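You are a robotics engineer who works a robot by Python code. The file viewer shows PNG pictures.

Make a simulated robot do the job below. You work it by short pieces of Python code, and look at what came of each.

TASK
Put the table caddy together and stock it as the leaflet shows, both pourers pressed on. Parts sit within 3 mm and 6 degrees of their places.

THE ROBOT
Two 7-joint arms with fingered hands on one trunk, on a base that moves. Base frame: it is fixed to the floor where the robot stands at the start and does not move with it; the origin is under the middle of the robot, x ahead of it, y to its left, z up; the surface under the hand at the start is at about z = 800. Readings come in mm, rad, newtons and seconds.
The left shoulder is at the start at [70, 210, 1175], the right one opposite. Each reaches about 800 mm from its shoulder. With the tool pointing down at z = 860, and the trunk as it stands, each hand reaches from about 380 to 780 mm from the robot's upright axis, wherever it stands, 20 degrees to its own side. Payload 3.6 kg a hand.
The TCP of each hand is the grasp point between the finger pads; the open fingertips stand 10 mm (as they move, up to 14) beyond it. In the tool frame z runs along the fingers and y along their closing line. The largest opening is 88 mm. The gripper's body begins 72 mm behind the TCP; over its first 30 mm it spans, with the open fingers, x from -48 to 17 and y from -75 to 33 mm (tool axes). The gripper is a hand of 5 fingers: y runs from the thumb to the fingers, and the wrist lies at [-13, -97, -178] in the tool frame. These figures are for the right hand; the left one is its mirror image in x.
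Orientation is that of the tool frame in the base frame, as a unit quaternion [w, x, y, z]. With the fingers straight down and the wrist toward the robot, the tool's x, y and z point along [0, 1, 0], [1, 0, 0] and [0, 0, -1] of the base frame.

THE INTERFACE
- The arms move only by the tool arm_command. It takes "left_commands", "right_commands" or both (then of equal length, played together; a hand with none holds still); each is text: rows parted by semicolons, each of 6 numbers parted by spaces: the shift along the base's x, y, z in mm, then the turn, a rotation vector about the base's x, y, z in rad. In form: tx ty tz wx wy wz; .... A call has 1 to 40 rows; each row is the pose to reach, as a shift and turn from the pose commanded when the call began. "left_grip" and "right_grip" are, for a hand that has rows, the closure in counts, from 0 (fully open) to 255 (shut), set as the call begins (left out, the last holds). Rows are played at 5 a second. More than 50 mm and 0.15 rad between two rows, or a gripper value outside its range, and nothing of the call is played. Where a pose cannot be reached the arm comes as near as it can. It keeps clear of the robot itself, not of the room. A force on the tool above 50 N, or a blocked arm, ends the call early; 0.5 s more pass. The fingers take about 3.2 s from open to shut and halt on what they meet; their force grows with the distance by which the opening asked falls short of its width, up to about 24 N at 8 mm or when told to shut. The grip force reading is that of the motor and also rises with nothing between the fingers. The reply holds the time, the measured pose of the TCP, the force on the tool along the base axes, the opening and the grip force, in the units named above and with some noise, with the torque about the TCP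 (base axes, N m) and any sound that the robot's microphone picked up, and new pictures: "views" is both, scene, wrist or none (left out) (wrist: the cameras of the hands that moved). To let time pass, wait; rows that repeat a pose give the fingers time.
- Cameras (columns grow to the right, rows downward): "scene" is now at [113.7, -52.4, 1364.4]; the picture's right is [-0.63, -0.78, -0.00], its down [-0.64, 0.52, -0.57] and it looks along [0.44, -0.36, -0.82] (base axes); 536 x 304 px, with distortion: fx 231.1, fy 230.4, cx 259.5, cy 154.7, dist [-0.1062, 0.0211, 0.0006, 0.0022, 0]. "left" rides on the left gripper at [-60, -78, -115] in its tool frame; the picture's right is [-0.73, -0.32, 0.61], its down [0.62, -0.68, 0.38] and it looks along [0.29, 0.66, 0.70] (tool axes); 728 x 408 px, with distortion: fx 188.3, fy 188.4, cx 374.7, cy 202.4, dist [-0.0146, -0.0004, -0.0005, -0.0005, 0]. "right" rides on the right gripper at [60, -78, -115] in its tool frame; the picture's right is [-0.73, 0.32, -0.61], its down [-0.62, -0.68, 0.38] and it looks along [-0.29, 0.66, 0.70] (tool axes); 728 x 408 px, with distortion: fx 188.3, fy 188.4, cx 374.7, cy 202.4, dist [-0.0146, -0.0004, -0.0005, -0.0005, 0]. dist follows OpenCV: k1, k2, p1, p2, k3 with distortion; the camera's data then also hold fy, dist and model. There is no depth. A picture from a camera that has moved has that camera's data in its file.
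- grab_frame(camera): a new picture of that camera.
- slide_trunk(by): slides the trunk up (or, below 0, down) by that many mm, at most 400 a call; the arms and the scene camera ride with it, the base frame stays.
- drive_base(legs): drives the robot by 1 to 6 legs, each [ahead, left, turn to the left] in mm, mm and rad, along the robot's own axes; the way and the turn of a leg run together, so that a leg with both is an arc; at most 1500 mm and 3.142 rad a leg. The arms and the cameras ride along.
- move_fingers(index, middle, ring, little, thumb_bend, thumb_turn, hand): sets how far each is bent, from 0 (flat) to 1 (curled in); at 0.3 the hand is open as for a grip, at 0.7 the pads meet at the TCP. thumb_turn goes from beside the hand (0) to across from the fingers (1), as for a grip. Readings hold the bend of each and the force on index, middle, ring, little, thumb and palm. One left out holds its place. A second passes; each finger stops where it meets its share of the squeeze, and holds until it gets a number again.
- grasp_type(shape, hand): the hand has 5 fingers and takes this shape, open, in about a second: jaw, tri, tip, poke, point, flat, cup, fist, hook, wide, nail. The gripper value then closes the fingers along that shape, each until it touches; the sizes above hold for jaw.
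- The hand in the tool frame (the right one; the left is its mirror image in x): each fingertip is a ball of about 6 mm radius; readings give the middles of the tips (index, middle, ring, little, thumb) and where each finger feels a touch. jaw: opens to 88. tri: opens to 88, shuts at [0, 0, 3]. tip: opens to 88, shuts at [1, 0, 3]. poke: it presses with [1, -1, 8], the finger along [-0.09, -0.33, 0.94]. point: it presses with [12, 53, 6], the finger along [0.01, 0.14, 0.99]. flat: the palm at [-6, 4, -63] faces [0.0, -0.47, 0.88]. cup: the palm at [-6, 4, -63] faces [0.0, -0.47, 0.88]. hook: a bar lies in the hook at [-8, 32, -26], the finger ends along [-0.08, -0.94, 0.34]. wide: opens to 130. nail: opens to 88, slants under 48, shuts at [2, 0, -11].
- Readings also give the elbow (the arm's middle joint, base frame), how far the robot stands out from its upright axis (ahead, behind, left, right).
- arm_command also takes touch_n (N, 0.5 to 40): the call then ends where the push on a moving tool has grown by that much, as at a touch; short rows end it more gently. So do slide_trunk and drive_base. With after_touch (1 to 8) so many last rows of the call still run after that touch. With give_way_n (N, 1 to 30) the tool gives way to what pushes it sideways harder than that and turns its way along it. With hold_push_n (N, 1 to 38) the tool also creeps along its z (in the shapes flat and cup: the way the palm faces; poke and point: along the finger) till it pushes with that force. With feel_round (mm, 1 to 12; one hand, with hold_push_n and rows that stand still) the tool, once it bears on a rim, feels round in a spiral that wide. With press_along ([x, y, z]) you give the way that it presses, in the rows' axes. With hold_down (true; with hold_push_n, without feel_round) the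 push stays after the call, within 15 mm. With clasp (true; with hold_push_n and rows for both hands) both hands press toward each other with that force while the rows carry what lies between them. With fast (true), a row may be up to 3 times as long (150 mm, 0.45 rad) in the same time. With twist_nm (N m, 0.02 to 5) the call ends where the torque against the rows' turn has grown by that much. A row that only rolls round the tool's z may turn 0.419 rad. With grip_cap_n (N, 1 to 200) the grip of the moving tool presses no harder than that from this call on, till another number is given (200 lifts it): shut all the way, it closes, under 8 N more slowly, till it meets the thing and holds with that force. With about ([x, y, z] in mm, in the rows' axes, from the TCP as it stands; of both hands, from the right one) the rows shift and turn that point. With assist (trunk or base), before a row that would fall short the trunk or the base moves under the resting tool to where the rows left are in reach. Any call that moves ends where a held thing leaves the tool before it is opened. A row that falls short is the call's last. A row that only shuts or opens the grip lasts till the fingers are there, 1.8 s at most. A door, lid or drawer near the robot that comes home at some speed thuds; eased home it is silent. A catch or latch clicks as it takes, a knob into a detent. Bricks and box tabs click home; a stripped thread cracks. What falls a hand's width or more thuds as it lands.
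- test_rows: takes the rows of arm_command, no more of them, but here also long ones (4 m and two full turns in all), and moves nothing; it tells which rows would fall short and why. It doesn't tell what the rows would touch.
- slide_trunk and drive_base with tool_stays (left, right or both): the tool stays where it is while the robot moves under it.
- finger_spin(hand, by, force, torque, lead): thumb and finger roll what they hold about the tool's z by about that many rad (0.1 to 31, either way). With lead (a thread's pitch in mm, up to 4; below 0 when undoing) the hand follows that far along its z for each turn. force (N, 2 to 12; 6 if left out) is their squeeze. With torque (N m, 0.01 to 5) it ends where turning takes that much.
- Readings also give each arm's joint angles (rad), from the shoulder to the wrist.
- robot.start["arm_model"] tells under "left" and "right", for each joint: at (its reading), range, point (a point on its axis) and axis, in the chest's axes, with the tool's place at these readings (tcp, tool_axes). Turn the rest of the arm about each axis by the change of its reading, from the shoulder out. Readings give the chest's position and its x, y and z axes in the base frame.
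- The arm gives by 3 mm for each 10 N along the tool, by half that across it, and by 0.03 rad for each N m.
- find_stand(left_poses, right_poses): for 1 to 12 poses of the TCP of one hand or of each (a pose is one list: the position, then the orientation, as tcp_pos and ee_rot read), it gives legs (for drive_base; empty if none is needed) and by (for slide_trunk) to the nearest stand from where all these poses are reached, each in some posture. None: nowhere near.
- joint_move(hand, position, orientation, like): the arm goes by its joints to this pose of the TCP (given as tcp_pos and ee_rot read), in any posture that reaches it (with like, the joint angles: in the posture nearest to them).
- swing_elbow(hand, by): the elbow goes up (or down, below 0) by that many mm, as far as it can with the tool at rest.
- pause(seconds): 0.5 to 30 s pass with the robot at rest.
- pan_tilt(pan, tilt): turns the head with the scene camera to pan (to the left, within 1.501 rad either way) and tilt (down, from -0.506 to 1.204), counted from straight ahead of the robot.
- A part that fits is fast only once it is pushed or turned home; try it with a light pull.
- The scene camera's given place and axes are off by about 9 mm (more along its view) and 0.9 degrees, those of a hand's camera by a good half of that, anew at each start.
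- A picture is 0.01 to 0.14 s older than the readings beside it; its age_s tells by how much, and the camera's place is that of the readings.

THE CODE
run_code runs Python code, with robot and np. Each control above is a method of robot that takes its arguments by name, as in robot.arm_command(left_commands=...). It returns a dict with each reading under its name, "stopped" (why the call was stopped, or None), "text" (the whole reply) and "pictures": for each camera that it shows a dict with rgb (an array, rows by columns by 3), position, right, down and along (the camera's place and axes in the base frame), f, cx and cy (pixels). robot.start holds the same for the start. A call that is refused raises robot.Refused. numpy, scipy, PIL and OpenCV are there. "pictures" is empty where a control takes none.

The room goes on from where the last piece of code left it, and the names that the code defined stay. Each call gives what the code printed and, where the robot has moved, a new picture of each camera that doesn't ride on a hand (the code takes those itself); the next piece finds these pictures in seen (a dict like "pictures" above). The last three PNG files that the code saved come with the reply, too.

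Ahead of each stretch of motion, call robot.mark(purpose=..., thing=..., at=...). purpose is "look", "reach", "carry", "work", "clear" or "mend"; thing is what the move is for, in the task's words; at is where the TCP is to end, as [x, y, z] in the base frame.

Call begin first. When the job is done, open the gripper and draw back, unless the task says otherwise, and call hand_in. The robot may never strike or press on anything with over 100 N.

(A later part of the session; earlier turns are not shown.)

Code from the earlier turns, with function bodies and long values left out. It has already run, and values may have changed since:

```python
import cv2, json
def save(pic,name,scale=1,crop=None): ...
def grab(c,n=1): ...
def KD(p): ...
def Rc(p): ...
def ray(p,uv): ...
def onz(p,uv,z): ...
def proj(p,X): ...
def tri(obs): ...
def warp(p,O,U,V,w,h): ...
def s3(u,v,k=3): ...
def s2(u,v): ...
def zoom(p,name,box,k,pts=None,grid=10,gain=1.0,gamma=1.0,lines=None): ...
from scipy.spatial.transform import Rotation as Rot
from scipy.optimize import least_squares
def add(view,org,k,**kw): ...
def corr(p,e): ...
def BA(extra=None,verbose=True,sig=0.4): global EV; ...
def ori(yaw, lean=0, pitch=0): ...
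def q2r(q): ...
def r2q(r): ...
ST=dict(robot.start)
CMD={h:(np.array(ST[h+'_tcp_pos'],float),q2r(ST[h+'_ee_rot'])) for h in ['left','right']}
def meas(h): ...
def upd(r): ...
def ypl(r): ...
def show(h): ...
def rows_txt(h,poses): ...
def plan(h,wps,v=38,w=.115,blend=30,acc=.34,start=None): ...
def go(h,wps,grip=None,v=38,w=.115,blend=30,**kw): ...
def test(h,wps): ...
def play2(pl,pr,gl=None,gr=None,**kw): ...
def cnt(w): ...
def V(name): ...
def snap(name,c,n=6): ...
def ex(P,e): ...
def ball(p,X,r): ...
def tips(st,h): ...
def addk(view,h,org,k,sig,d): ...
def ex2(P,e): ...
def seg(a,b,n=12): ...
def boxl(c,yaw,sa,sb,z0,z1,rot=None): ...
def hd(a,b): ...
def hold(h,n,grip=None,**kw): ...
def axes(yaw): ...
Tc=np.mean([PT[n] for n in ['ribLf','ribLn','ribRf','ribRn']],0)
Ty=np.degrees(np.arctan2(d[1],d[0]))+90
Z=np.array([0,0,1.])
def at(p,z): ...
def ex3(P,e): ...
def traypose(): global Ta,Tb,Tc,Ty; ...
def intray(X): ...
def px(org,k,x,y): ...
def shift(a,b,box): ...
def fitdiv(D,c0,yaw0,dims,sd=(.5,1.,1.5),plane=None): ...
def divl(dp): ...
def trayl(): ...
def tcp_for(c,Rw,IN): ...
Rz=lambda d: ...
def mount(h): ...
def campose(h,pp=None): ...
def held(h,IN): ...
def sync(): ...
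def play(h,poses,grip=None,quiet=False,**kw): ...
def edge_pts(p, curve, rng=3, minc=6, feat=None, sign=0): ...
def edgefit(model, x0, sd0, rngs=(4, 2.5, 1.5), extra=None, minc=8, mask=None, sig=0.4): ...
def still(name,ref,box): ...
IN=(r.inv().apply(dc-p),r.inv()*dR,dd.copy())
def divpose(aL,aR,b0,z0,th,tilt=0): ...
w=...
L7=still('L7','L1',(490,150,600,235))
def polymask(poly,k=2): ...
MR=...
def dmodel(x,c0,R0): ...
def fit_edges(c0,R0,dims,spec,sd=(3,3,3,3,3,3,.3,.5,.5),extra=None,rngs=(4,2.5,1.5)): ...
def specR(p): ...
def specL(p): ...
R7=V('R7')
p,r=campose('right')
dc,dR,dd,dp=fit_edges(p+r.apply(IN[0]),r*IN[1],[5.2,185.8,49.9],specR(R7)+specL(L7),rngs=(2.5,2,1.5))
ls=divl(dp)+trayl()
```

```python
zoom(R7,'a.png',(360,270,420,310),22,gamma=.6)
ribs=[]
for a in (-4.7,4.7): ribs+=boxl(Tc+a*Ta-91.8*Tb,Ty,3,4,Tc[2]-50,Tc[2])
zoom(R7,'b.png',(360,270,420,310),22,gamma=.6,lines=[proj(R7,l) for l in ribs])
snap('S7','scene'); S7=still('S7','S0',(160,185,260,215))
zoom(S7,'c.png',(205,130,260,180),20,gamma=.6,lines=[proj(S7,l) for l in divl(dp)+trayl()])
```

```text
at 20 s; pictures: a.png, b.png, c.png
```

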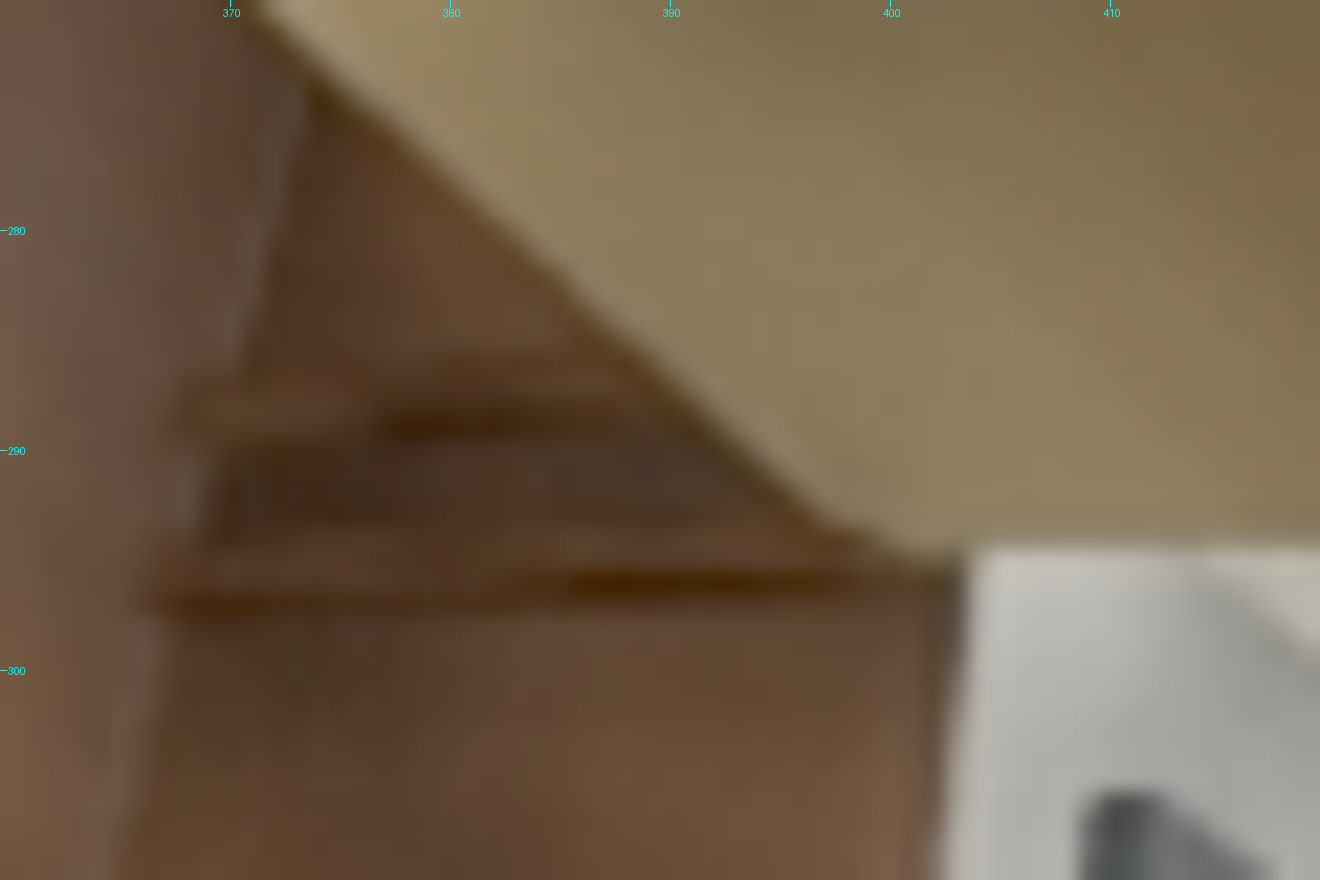

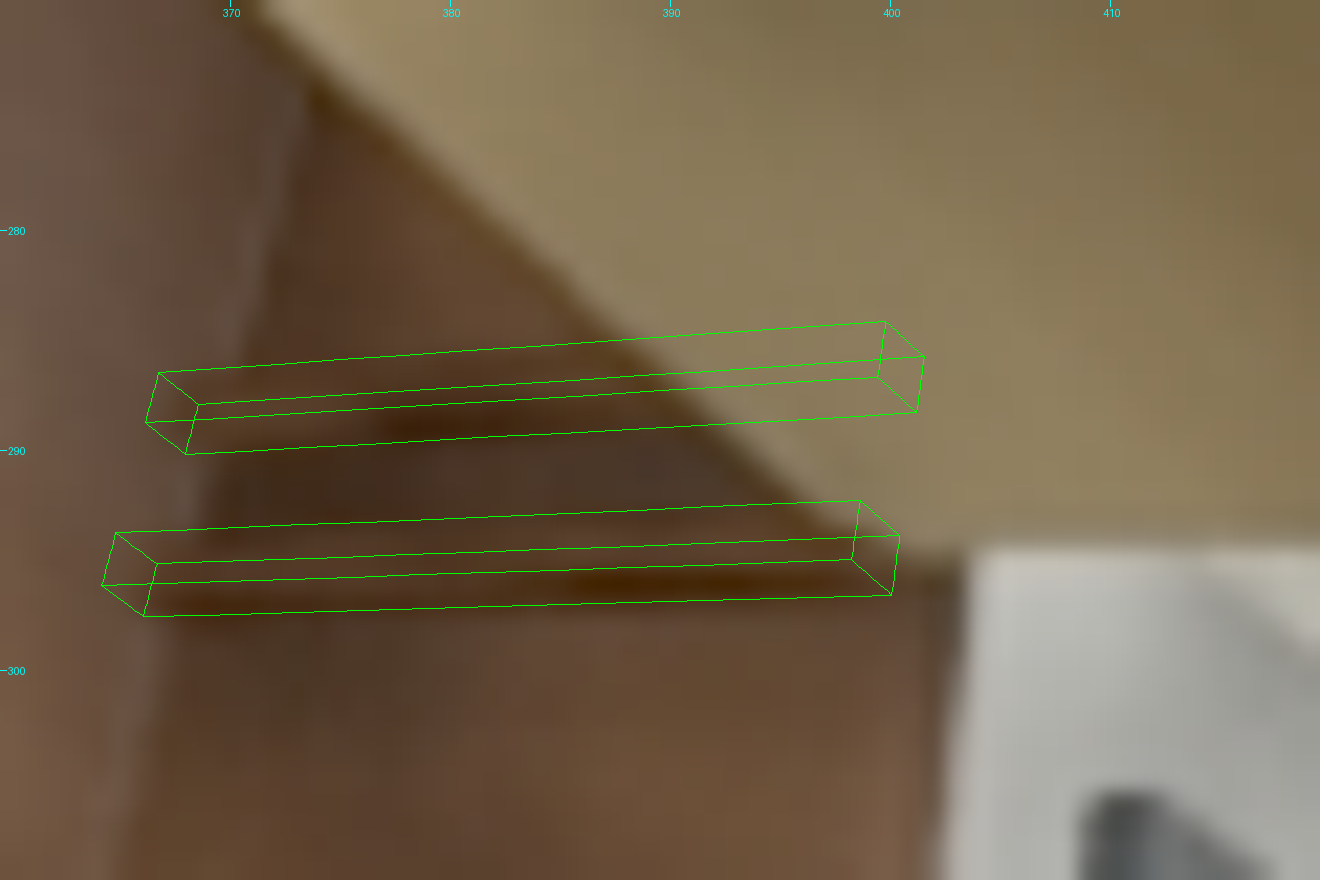

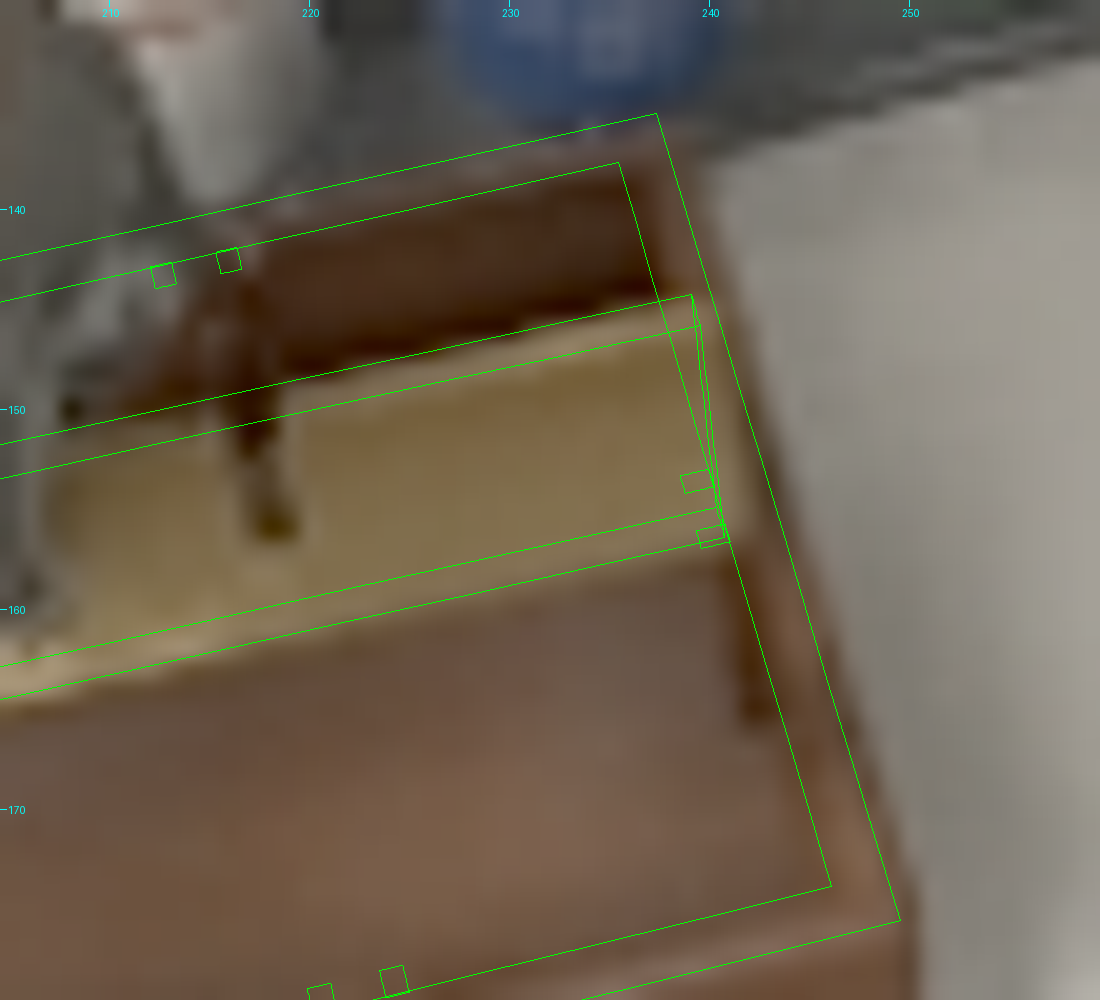

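```python
sync(); p,r=CMD['right']; IN=(r.inv().apply(dc-p),r.inv()*dR,dd.copy())
w=[divpose(0.2,-.3,92.7,-2.2,0),divpose(0.2,-.3,92.8,-13,0)]
robot.mark(purpose='carry',thing='long divider',at=list(map(float,divpose(0,0,92.8,-48,0)[0])))
play('right',[w[0]]+[(w[0][0]+(w[1][0]-w[0][0])*s,w[0][1]) for s in (.08,.22,.42,.7,1)],touch_n=4)
def refit(tag):
    global dc,dR,dd,dp,IN,Rv,Lv
    snap('R'+tag,'right'); snap('L'+tag,'left'); Lv=still('L'+tag,'L1',(490,150,600,235)); Rv=V('R'+tag); Rv['mask']=MR
    p,r=campose('right')
    dc,dR,dd,dp=fit_edges(p+r.apply(IN[0]),r*IN[1],[5.1,185.8,49.6],specR(Rv)+specL(Lv),rngs=(4,2,1.5))
    IN=(r.inv().apply(dc-p),r.inv()*dR,dd.copy())
    for m in [(0,1,-1),(0,-1,-1),(0,1,0),(0,-1,0)]: print(m,intray(dp(m)))
    ls=divl(dp)+trayl()
    zoom(Rv,'a.png',(130,90,530,400),4,gamma=.7,lines=[proj(Rv,l) for l in ls])
    zoom(Lv,'b.png',(570,260,700,330),8,gamma=.7,lines=[proj(Lv,l) for l in ls])
refit('8')
```

```text
right t 22.1 pos [ 449.02 -150.58  877.9 ] ypl [-25.23  13.7    5.3 ] F [0.6, 2.4, 3.1] None T [0.01, 0.02, 0.03] w 0.3 ff [10.6, 13.5, 0.1, 0.0, 24.5, 0.0] elbow [358.8, -259.4, 1275.1] stopped None
x [  0.45   0.94  -0.97  -3.08   2.67  -0.5    4.8  185.77  48.8 ] sd [0.19 0.36 0.29 0.23 0.29 0.14 0.18 0.48 0.38] [(31, 0.6), (12, -0.43), (8, -0.26), (12, -0.14), (12, -0.06), (20, -0.32), (16, -0.15), (16, 0.23), (3, 0.6), (5, -0.29)]
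(0, 1, -1) [ -0.23  91.67 -16.1 ]
(0, -1, -1) [ -2.22 -93.81  -5.91]
(0, 1, 0) [ 1.82 94.32 32.59]
(0, -1, 0) [ -0.18 -91.16  42.78]
at 22 s; pictures: scene, a.png, b.png
```

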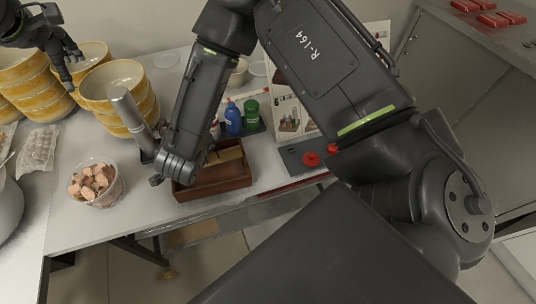

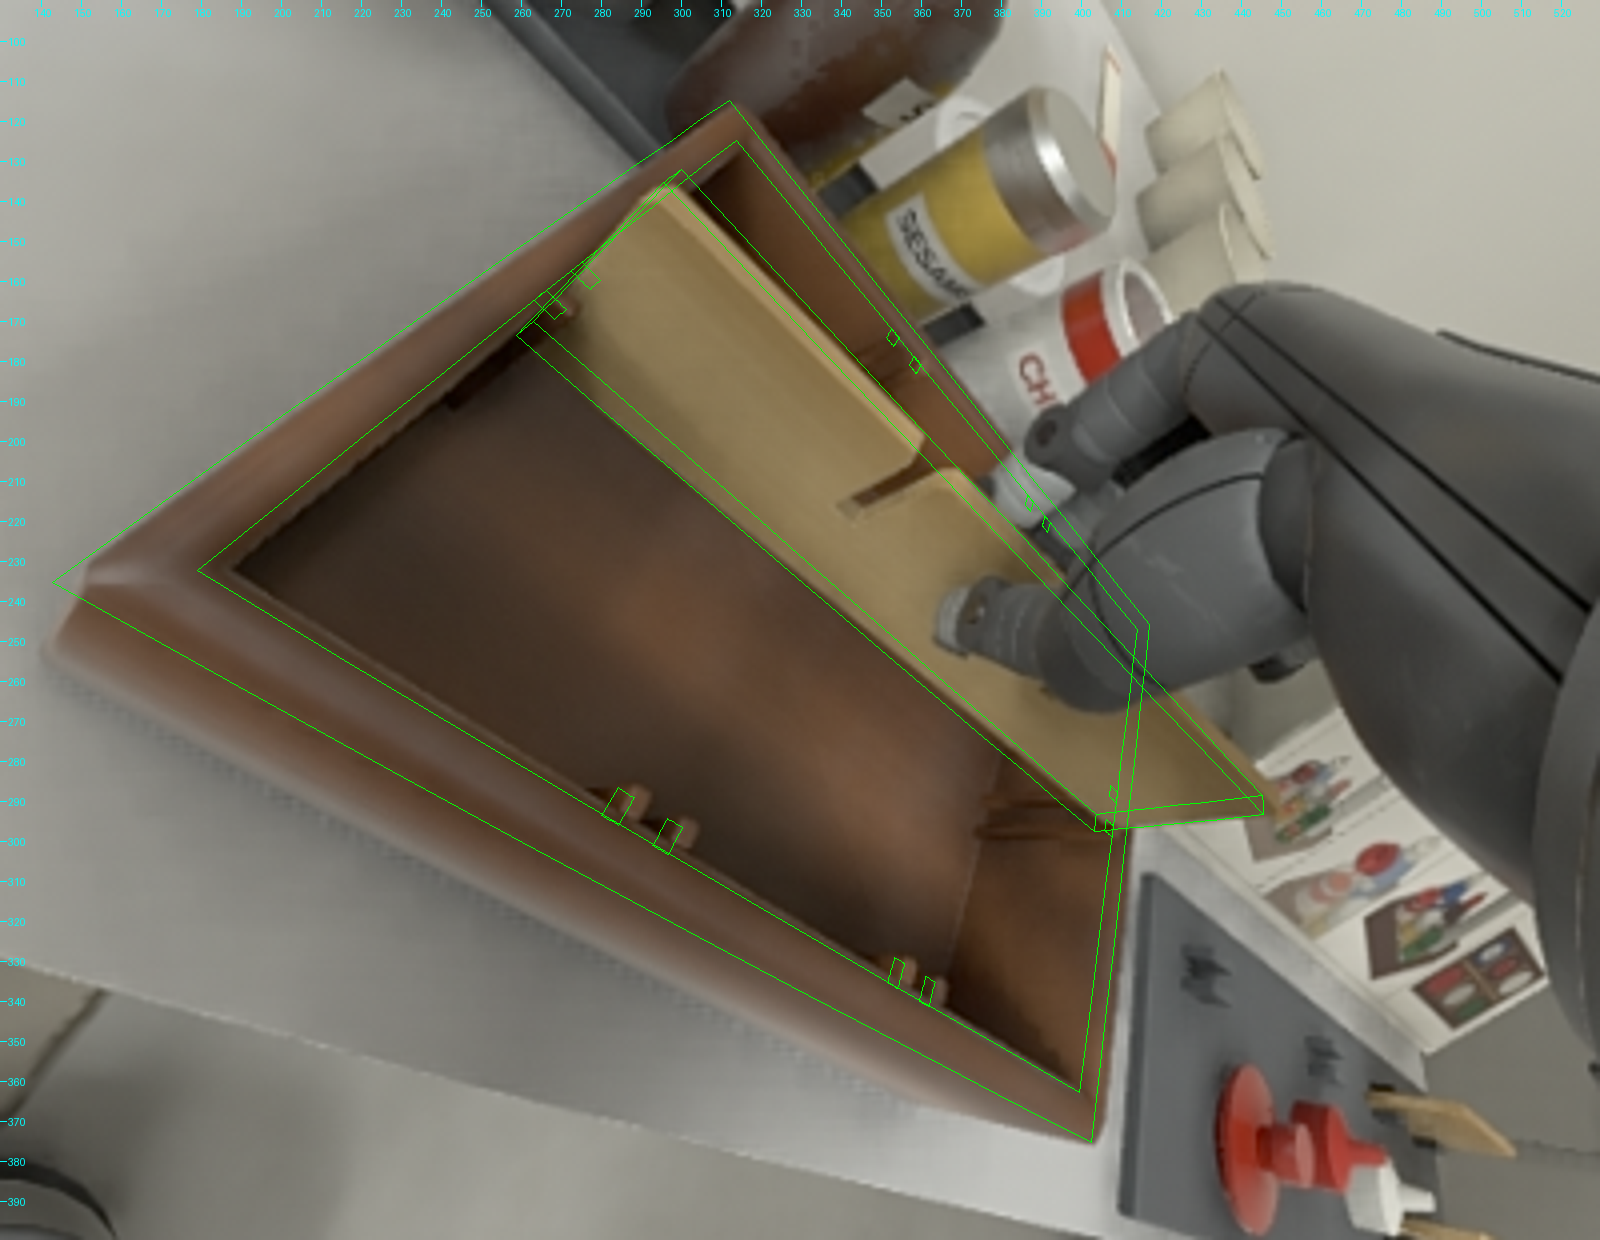

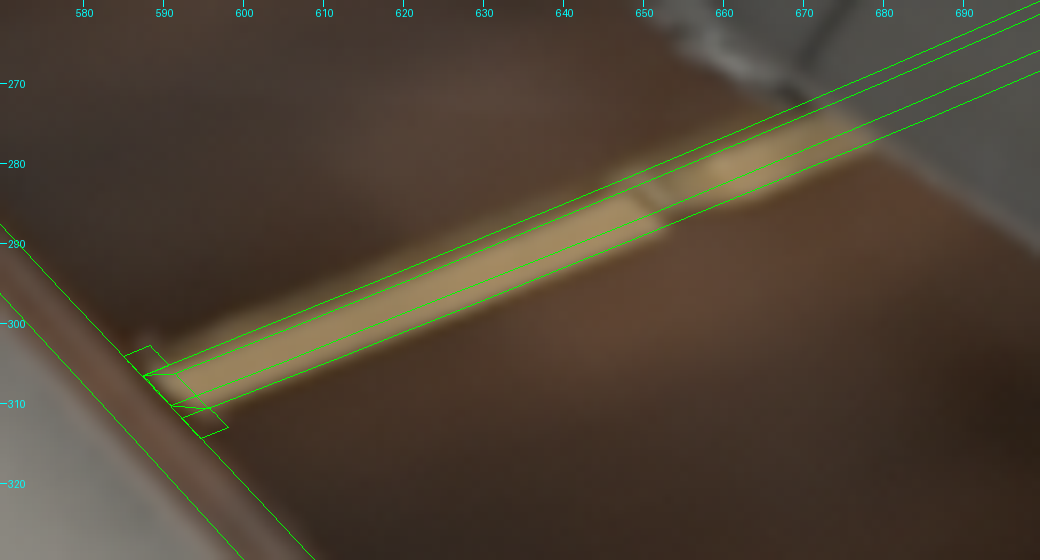

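```python
TM={'rn1':(-59.9,36.8),'rn2':(-59.9,27.4),'rn3':(-59.9,-27.4),'rn4':(-59.9,-36.8),'rf1':(59.9,36.8),'rf2':(59.9,27.4),'rf3':(59.9,-27.4),'rf4':(59.9,-36.8),'ribLf':(4.7,91.8),'ribLn':(-4.7,91.8),'ribRf':(4.7,-91.8),'ribRn':(-4.7,-91.8),'FL':(69,101),'FR':(69,-101),'NL':(-69,101),'NR':(-69,-101)}
def settray(c,y):
    global Tc,Ty,Ta,Tb
    Tc=np.array(c,float); Ty=y; Ta,Tb=axes(y)
def fittray(obs):
    def f(x):
        a,b=axes(x[2]); return np.concatenate([proj(p,at(x,Tc[2])+TM[n][0]*a+TM[n][1]*b)-uv for p,n,uv in obs])
    s=least_squares(f,[Tc[0],Tc[1],Ty],loss='soft_l1',f_scale=.5); print('tray moved',intray(at(s.x,Tc[2])),s.x[2]-Ty,'res',s.fun.round(1)); settray(at(s.x,Tc[2]),s.x[2]); print(Tc,Ty)
def ob(p,org,k,**kw): return [(p,n,px(org,k,*xy)) for n,xy in kw.items()]
fittray(ob(Rv,(130,90),4,rn1=(637,803),rn2=(686,835),rn3=(908,972),rn4=(939,992),ribLn=(563,308),NR=(1101,1145)))
c0=at(Tc,Tc[2]+41); R0=Rz(Ty)*Rot.from_euler('x',-4.5,degrees=True)
dc,dR,dd,dp=fit_edges(c0,R0,[5.1,185.8,49.6],specR(Rv)+specL(Lv),rngs=(3,2,1.5),sd=(3,3,3,3,1,3,.1,.3,.3))
for m in [(0,1,-1),(0,-1,-1),(0,1,0),(0,-1,0)]: print(m,intray(dp(m)))
ls=divl(dp)+trayl()
zoom(Rv,'a.png',(240,115,460,345),6,gamma=.7,lines=[proj(Rv,l) for l in ls])
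zoom(Lv,'b.png',(525,170,728,390),5,gamma=.7,lines=[proj(Lv,l) for l in ls])
zoom(Rv,'c.png',(368,272,428,312),22,gamma=.6)
```

```text
tray moved [ 1.15 -2.86  0.  ] -0.40765984424613677 res [ 0.   0.5 -0.3 -0.1 -0.5 -0.  -0.6 -0.4  2.1  1.1 -1.  -0.5]
[ 446.05 -154.28  855.73] -23.466532109720387
x [  0.     2.29  -2.21  -0.51   0.62   0.2    5.07 185.74  49.47] sd [0.17 0.37 0.24 0.2  0.22 0.13 0.09 0.29 0.24] [(39, 0.04), (14, -0.1), (8, 0.07), (6, 0.37), (12, -0.1), (20, -0.12), (16, -0.04), (16, 0.1), (3, 0.07), (5, 0.37)]
(0, 1, -1) [ -0.86  90.31 -18.76]
(0, -1, -1) [ -0.21 -94.72  -2.55]
(0, 1, 0) [-0.32 94.63 30.51]
(0, -1, 0) [  0.33 -90.4   46.72]
at 22 s; pictures: a.png, b.png, c.png
```

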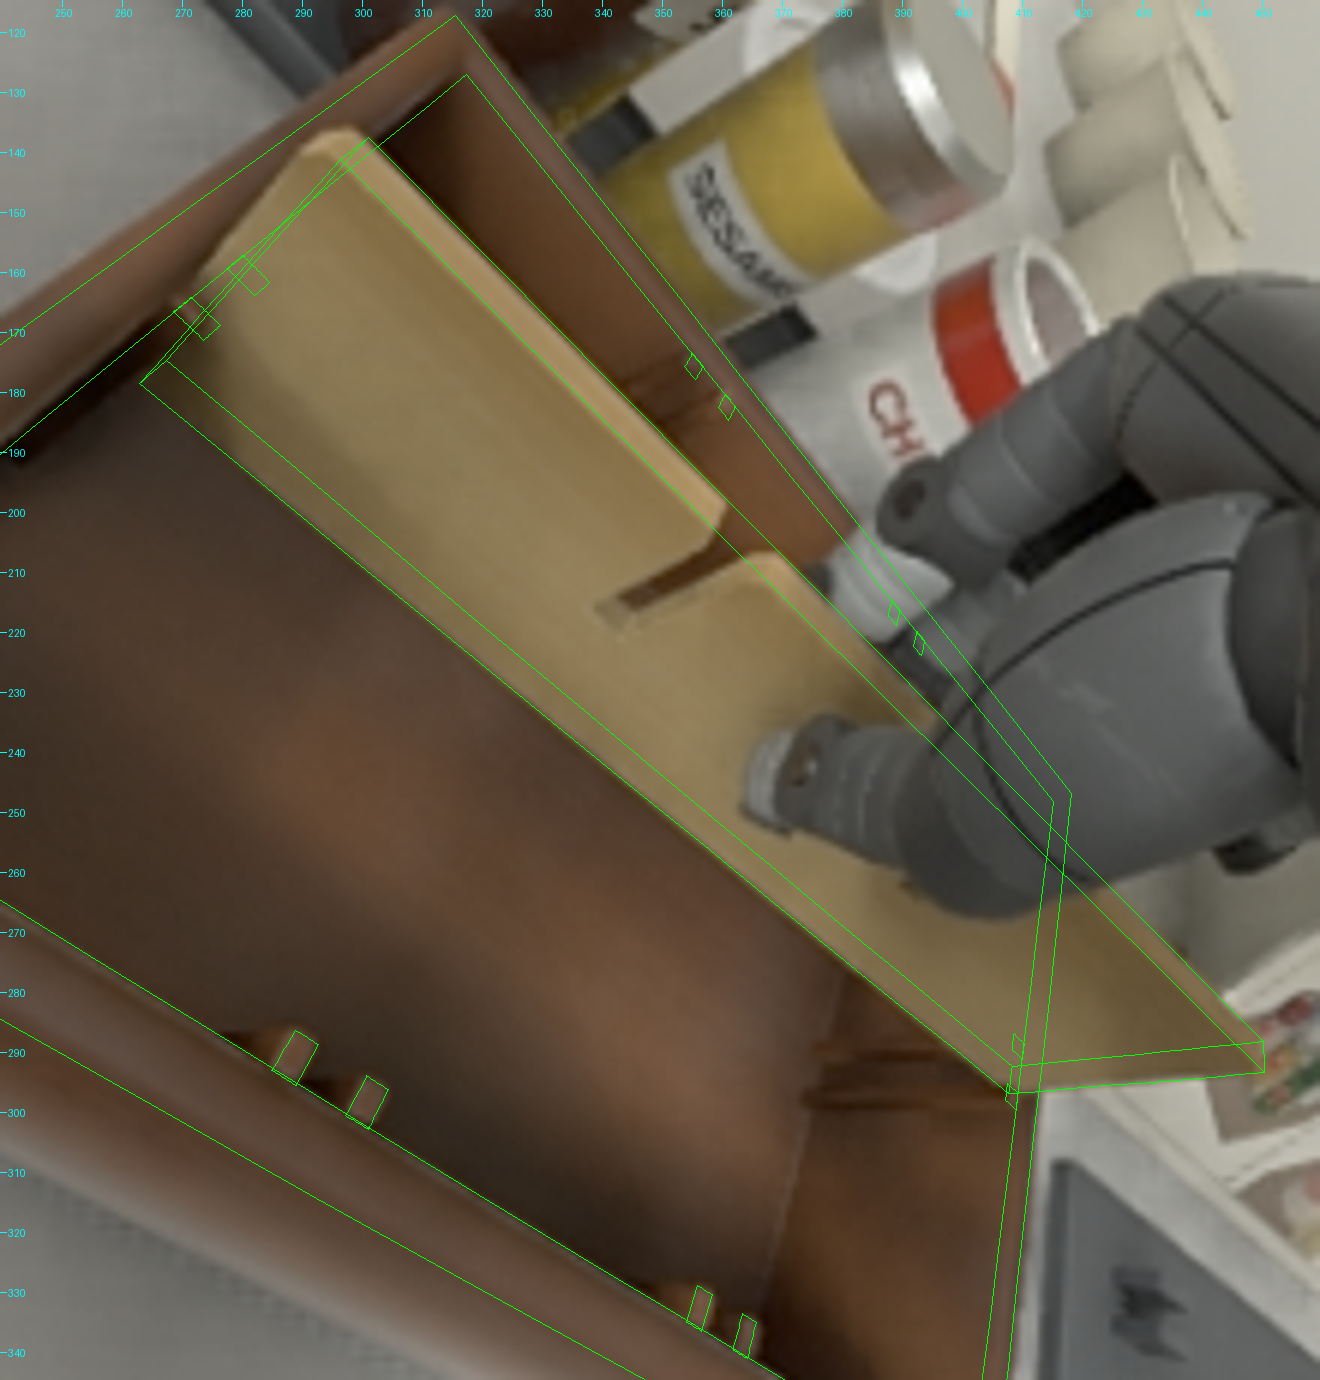

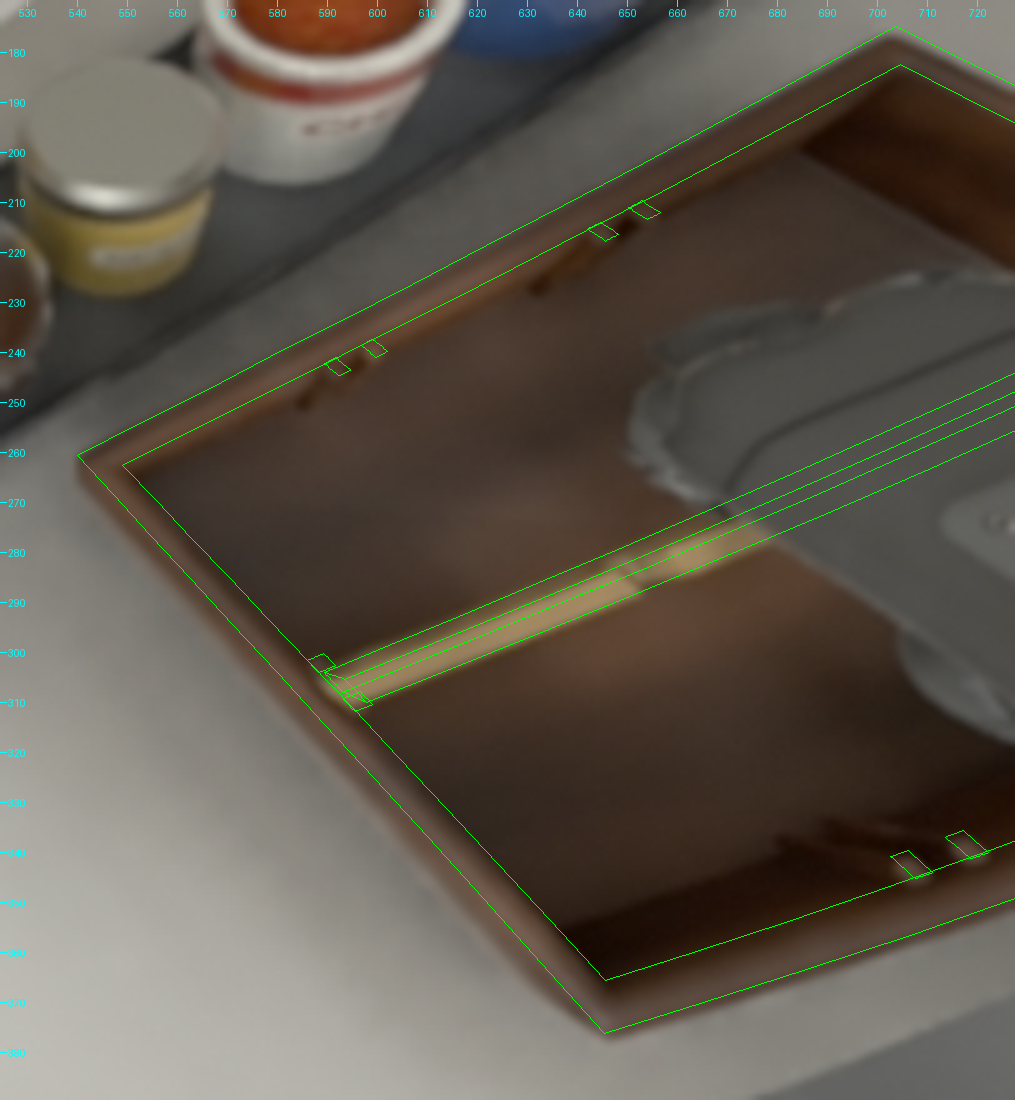

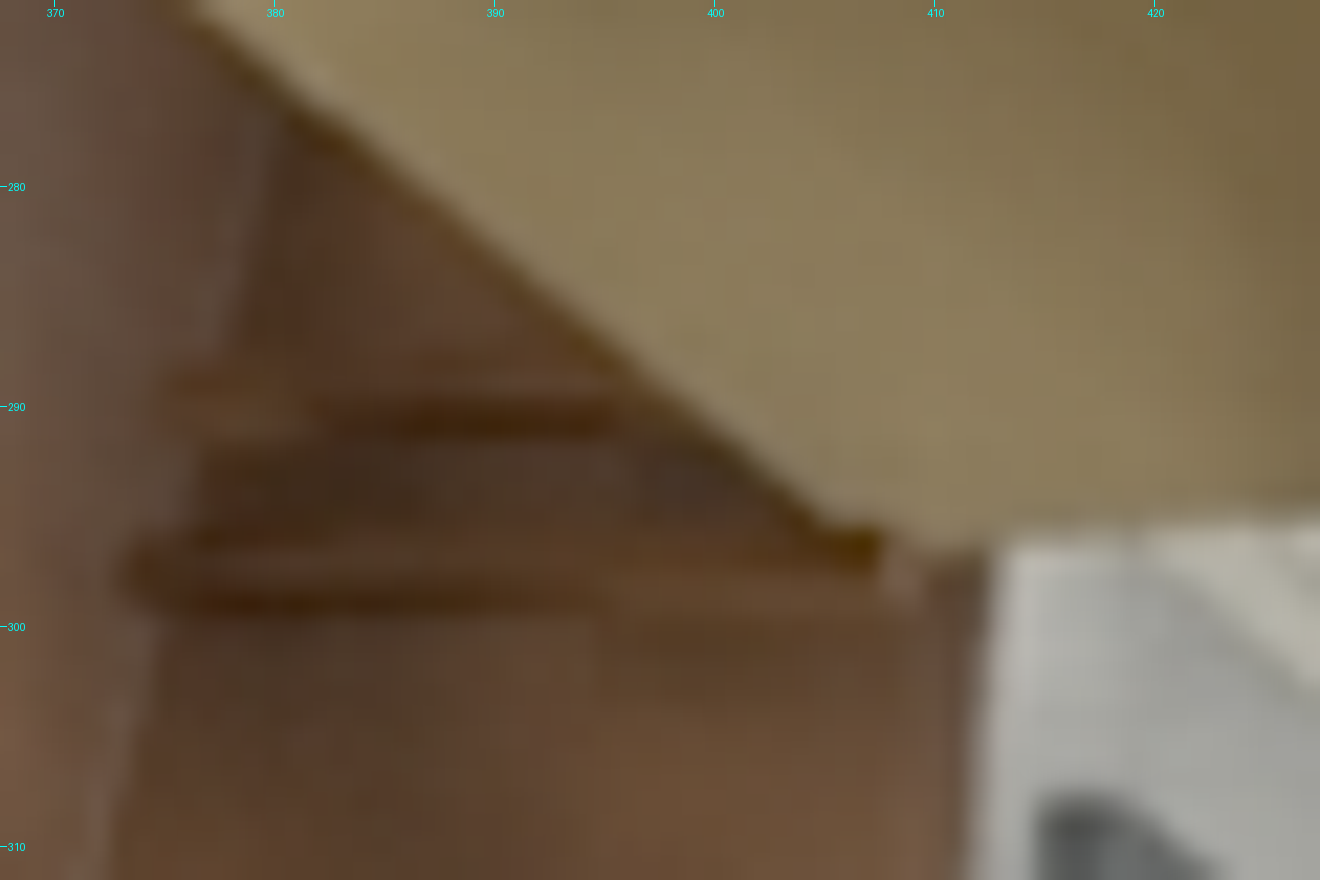

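```python
sync(); p,r=CMD['right']; print(intray(p))
robot.mark(purpose='work',thing='long divider',at=list(map(float,at(p-2.5*Tb,841))))
ds=[.5,2,4,7,10,14,18,22,26,29,32,34,36,37.5,39,40.5,42,43.5]
bs=np.interp(ds,[0,.5,3,14,50],[0,.8,.8,-2.5,-2.7]); as_=np.interp(ds,[0,14],[0,-.5])
play('right',[(p-d*Z+b*Tb+a*Ta,r) for d,b,a in zip(ds,bs,as_)],touch_n=9)
print(ST['right_fingertips'],ST['right_touch'],intray(CMD['right'][0]))
snap('R9','right'); snap('L9','left'); Lv=still('L9','L1',(490,150,600,235)); Rv=V('R9'); Rv['mask']=MR
zoom(Rv,'a.png',(130,70,530,400),4,gamma=.7)
zoom(Lv,'b.png',(525,170,728,390),5,gamma=.7,lines=[proj(Lv,l) for l in trayl()])
```

```text
[ 1.25  4.57 22.17]
right t 23.7 pos [ 448.38 -150.27  876.25] ypl [-25.29  13.76   5.2 ] F [0.5, -1.9, 3.1] None T [-0.03, 0.01, 0.05] w 0.3 ff [11.3, 14.1, 0.1, 0.0, 24.4, 0.0] elbow [357.8, -259.0, 1272.8] stopped stopped in row 5 (right hand): the force on the tool changed by as much as was asked; the commanded pose now lies on the row's line, as far along as the tool got
   >> stopped in row 5 (right hand): the force on the tool changed by as much as was asked; the commanded pose now lies on the row's line, as far along as the tool got
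[[8.1, 3.0, 2.9], [-8.0, 3.0, 2.4], [-20.8, -4.0, -54.7], [-31.6, -5.3, -59.4], [0.2, -7.9, 2.2]] [[8.7, -0.7, 3.2], [-7.7, -0.1, 2.1], None, None, [0.3, -4.9, 1.9]] [ 0.54  4.6  20.52]
at 24 s; pictures: scene, a.png, b.png
```

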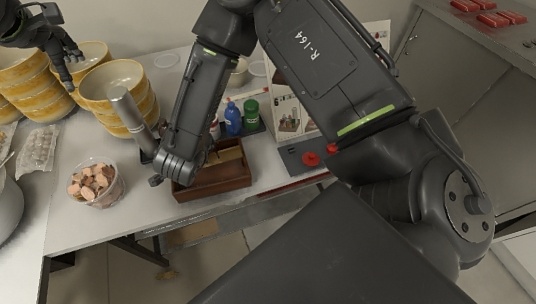

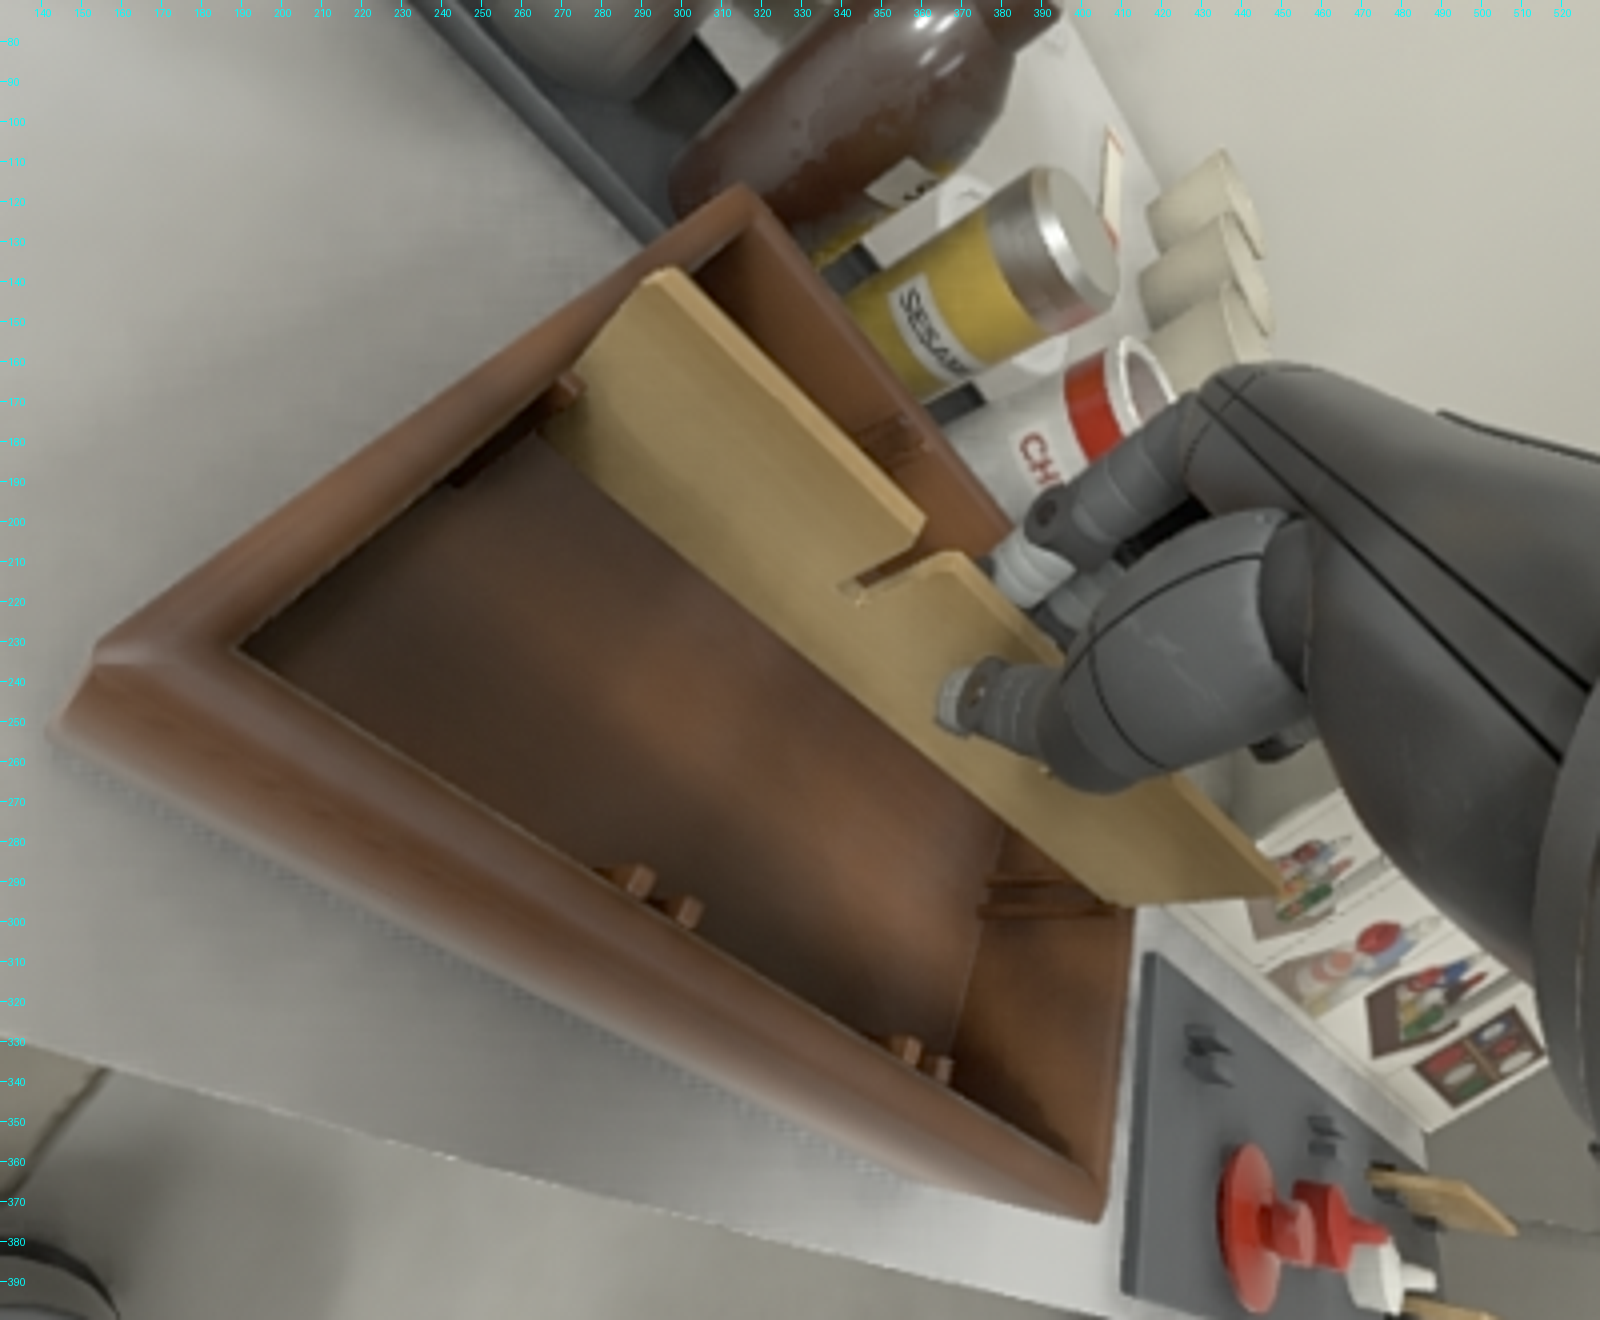

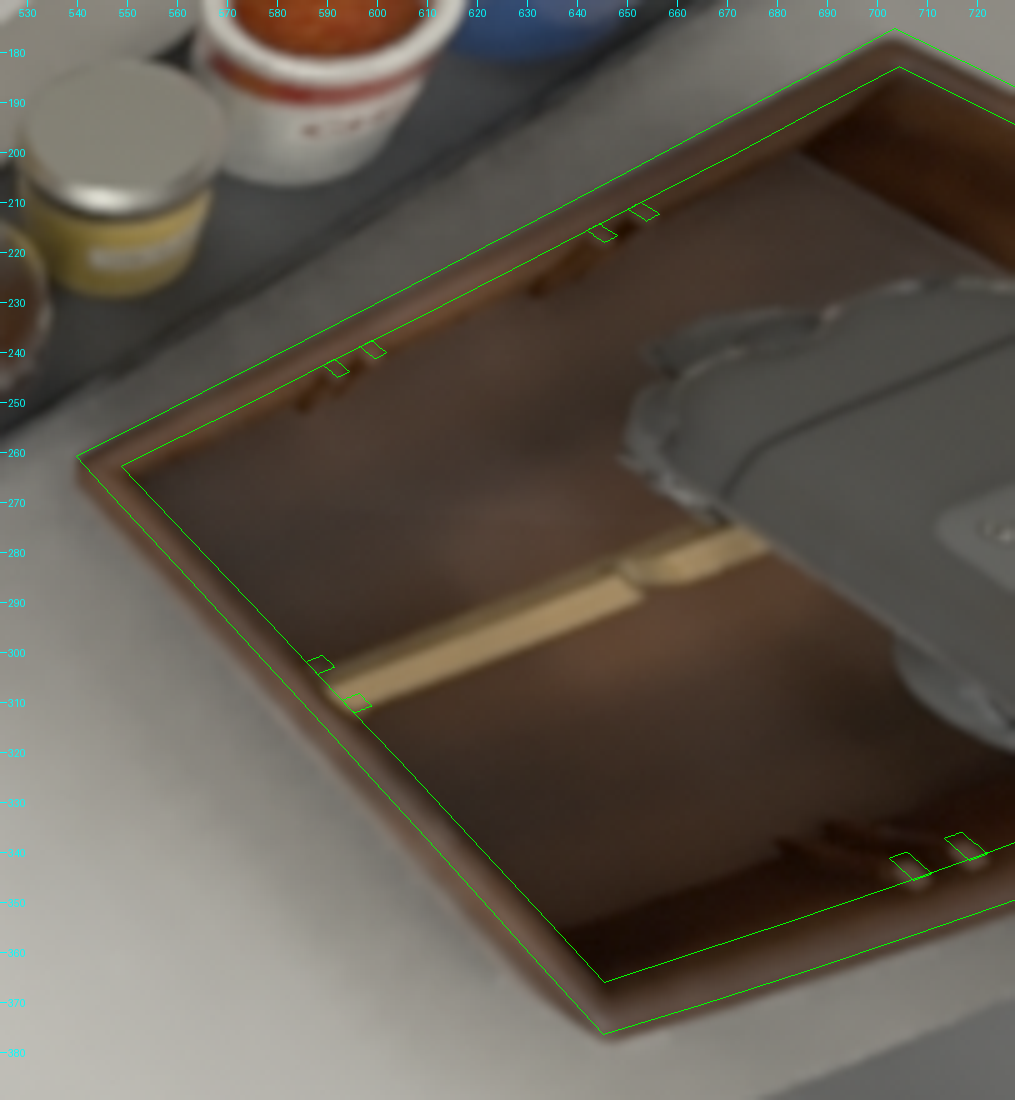

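```python
fittray(ob(Rv,(130,70),4,rn1=(641,881),rn2=(689,912),rn3=(911,1050),rn4=(942,1070),ribLn=(569,384))+ob(Lv,(525,170),5,rn1=(911,871),rn2=(964,851)))
sync(); p,r=CMD['right']
t=(Tc-56*Tb+27*Z,ori(Ty,0,0))
robot.mark(purpose='mend',thing='long divider',at=list(map(float,t[0])))
rows=[(p+.5*Z,r),(p+1*Z,r),(p+1*Z,r)]+plan('right',[t],v=16,w=.07,start=(p+Z,r))
play('right',rows,grip=cnt(18))
hold('right',2,255); print(ST['right_fingertips'],ST['right_touch'],intray(CMD['right'][0]))
snap('R10','right'); snap('L10','left'); Lv=still('L10','L1',(490,150,600,235)); Rv=V('R10'); Rv['mask']=MR
c0=at(Tc+3*Tb,Tc[2]+37.5); R0=Rz(Ty)*Rot.from_euler('x',-5.2,degrees=True)
dp=dmodel(np.r_[np.zeros(6),5.1,186,49.5],c0,R0)[2]
ls=divl(dp)+trayl()
zoom(Rv,'a.png',(60,50,460,380),4,gamma=.7,lines=[proj(Rv,l) for l in ls])
zoom(Lv,'b.png',(525,170,728,390),5,gamma=.7,lines=[proj(Lv,l) for l in ls])
```

```text
tray moved [-0.51  0.91  0.  ] 0.19837593358315786 res [-0.3  0.3 -0.2  0.  -0.  -0.2 -0.2 -0.6  0.6  0.2 -0.1 -0.   0.3  0. ]
[ 445.95 -153.24  855.73] -23.26815617613723
right t 26.9 pos [ 422.87 -204.72  882.24] ypl [-23.32  -0.36  -0.07] F [-0.1, -0.2, -0.7] None T [0.02, 0.0, 0.0] w 19.1 ff [0.1, 0.1, 0.0, 0.0, 0.0, 0.0] elbow [303.8, -392.1, 1261.5] stopped None
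right t 29.5 pos [ 422.79 -204.78  882.11] ypl [-23.4   -0.47   0.07] F [-0.9, -1.2, -0.5] [0.34, -0.21, 0.13] T [-0.02, 0.0, -0.03] w 0.2 ff [13.9, 9.8, 0.0, 0.0, 22.7, 0.0] elbow [304.2, -393.5, 1260.2] stopped None
[[8.3, 4.0, 5.0], [-6.7, 3.8, 2.2], [-20.9, -4.7, -53.9], [-30.6, -5.4, -58.9], [0.4, -7.3, 2.0]] [[7.6, 0.1, 3.4], [-6.5, 0.8, 2.2], None, None, [0.3, -4.4, 2.0]] [ -0.91 -56.5   26.38]
at 30 s; pictures: scene, a.png, b.png
```

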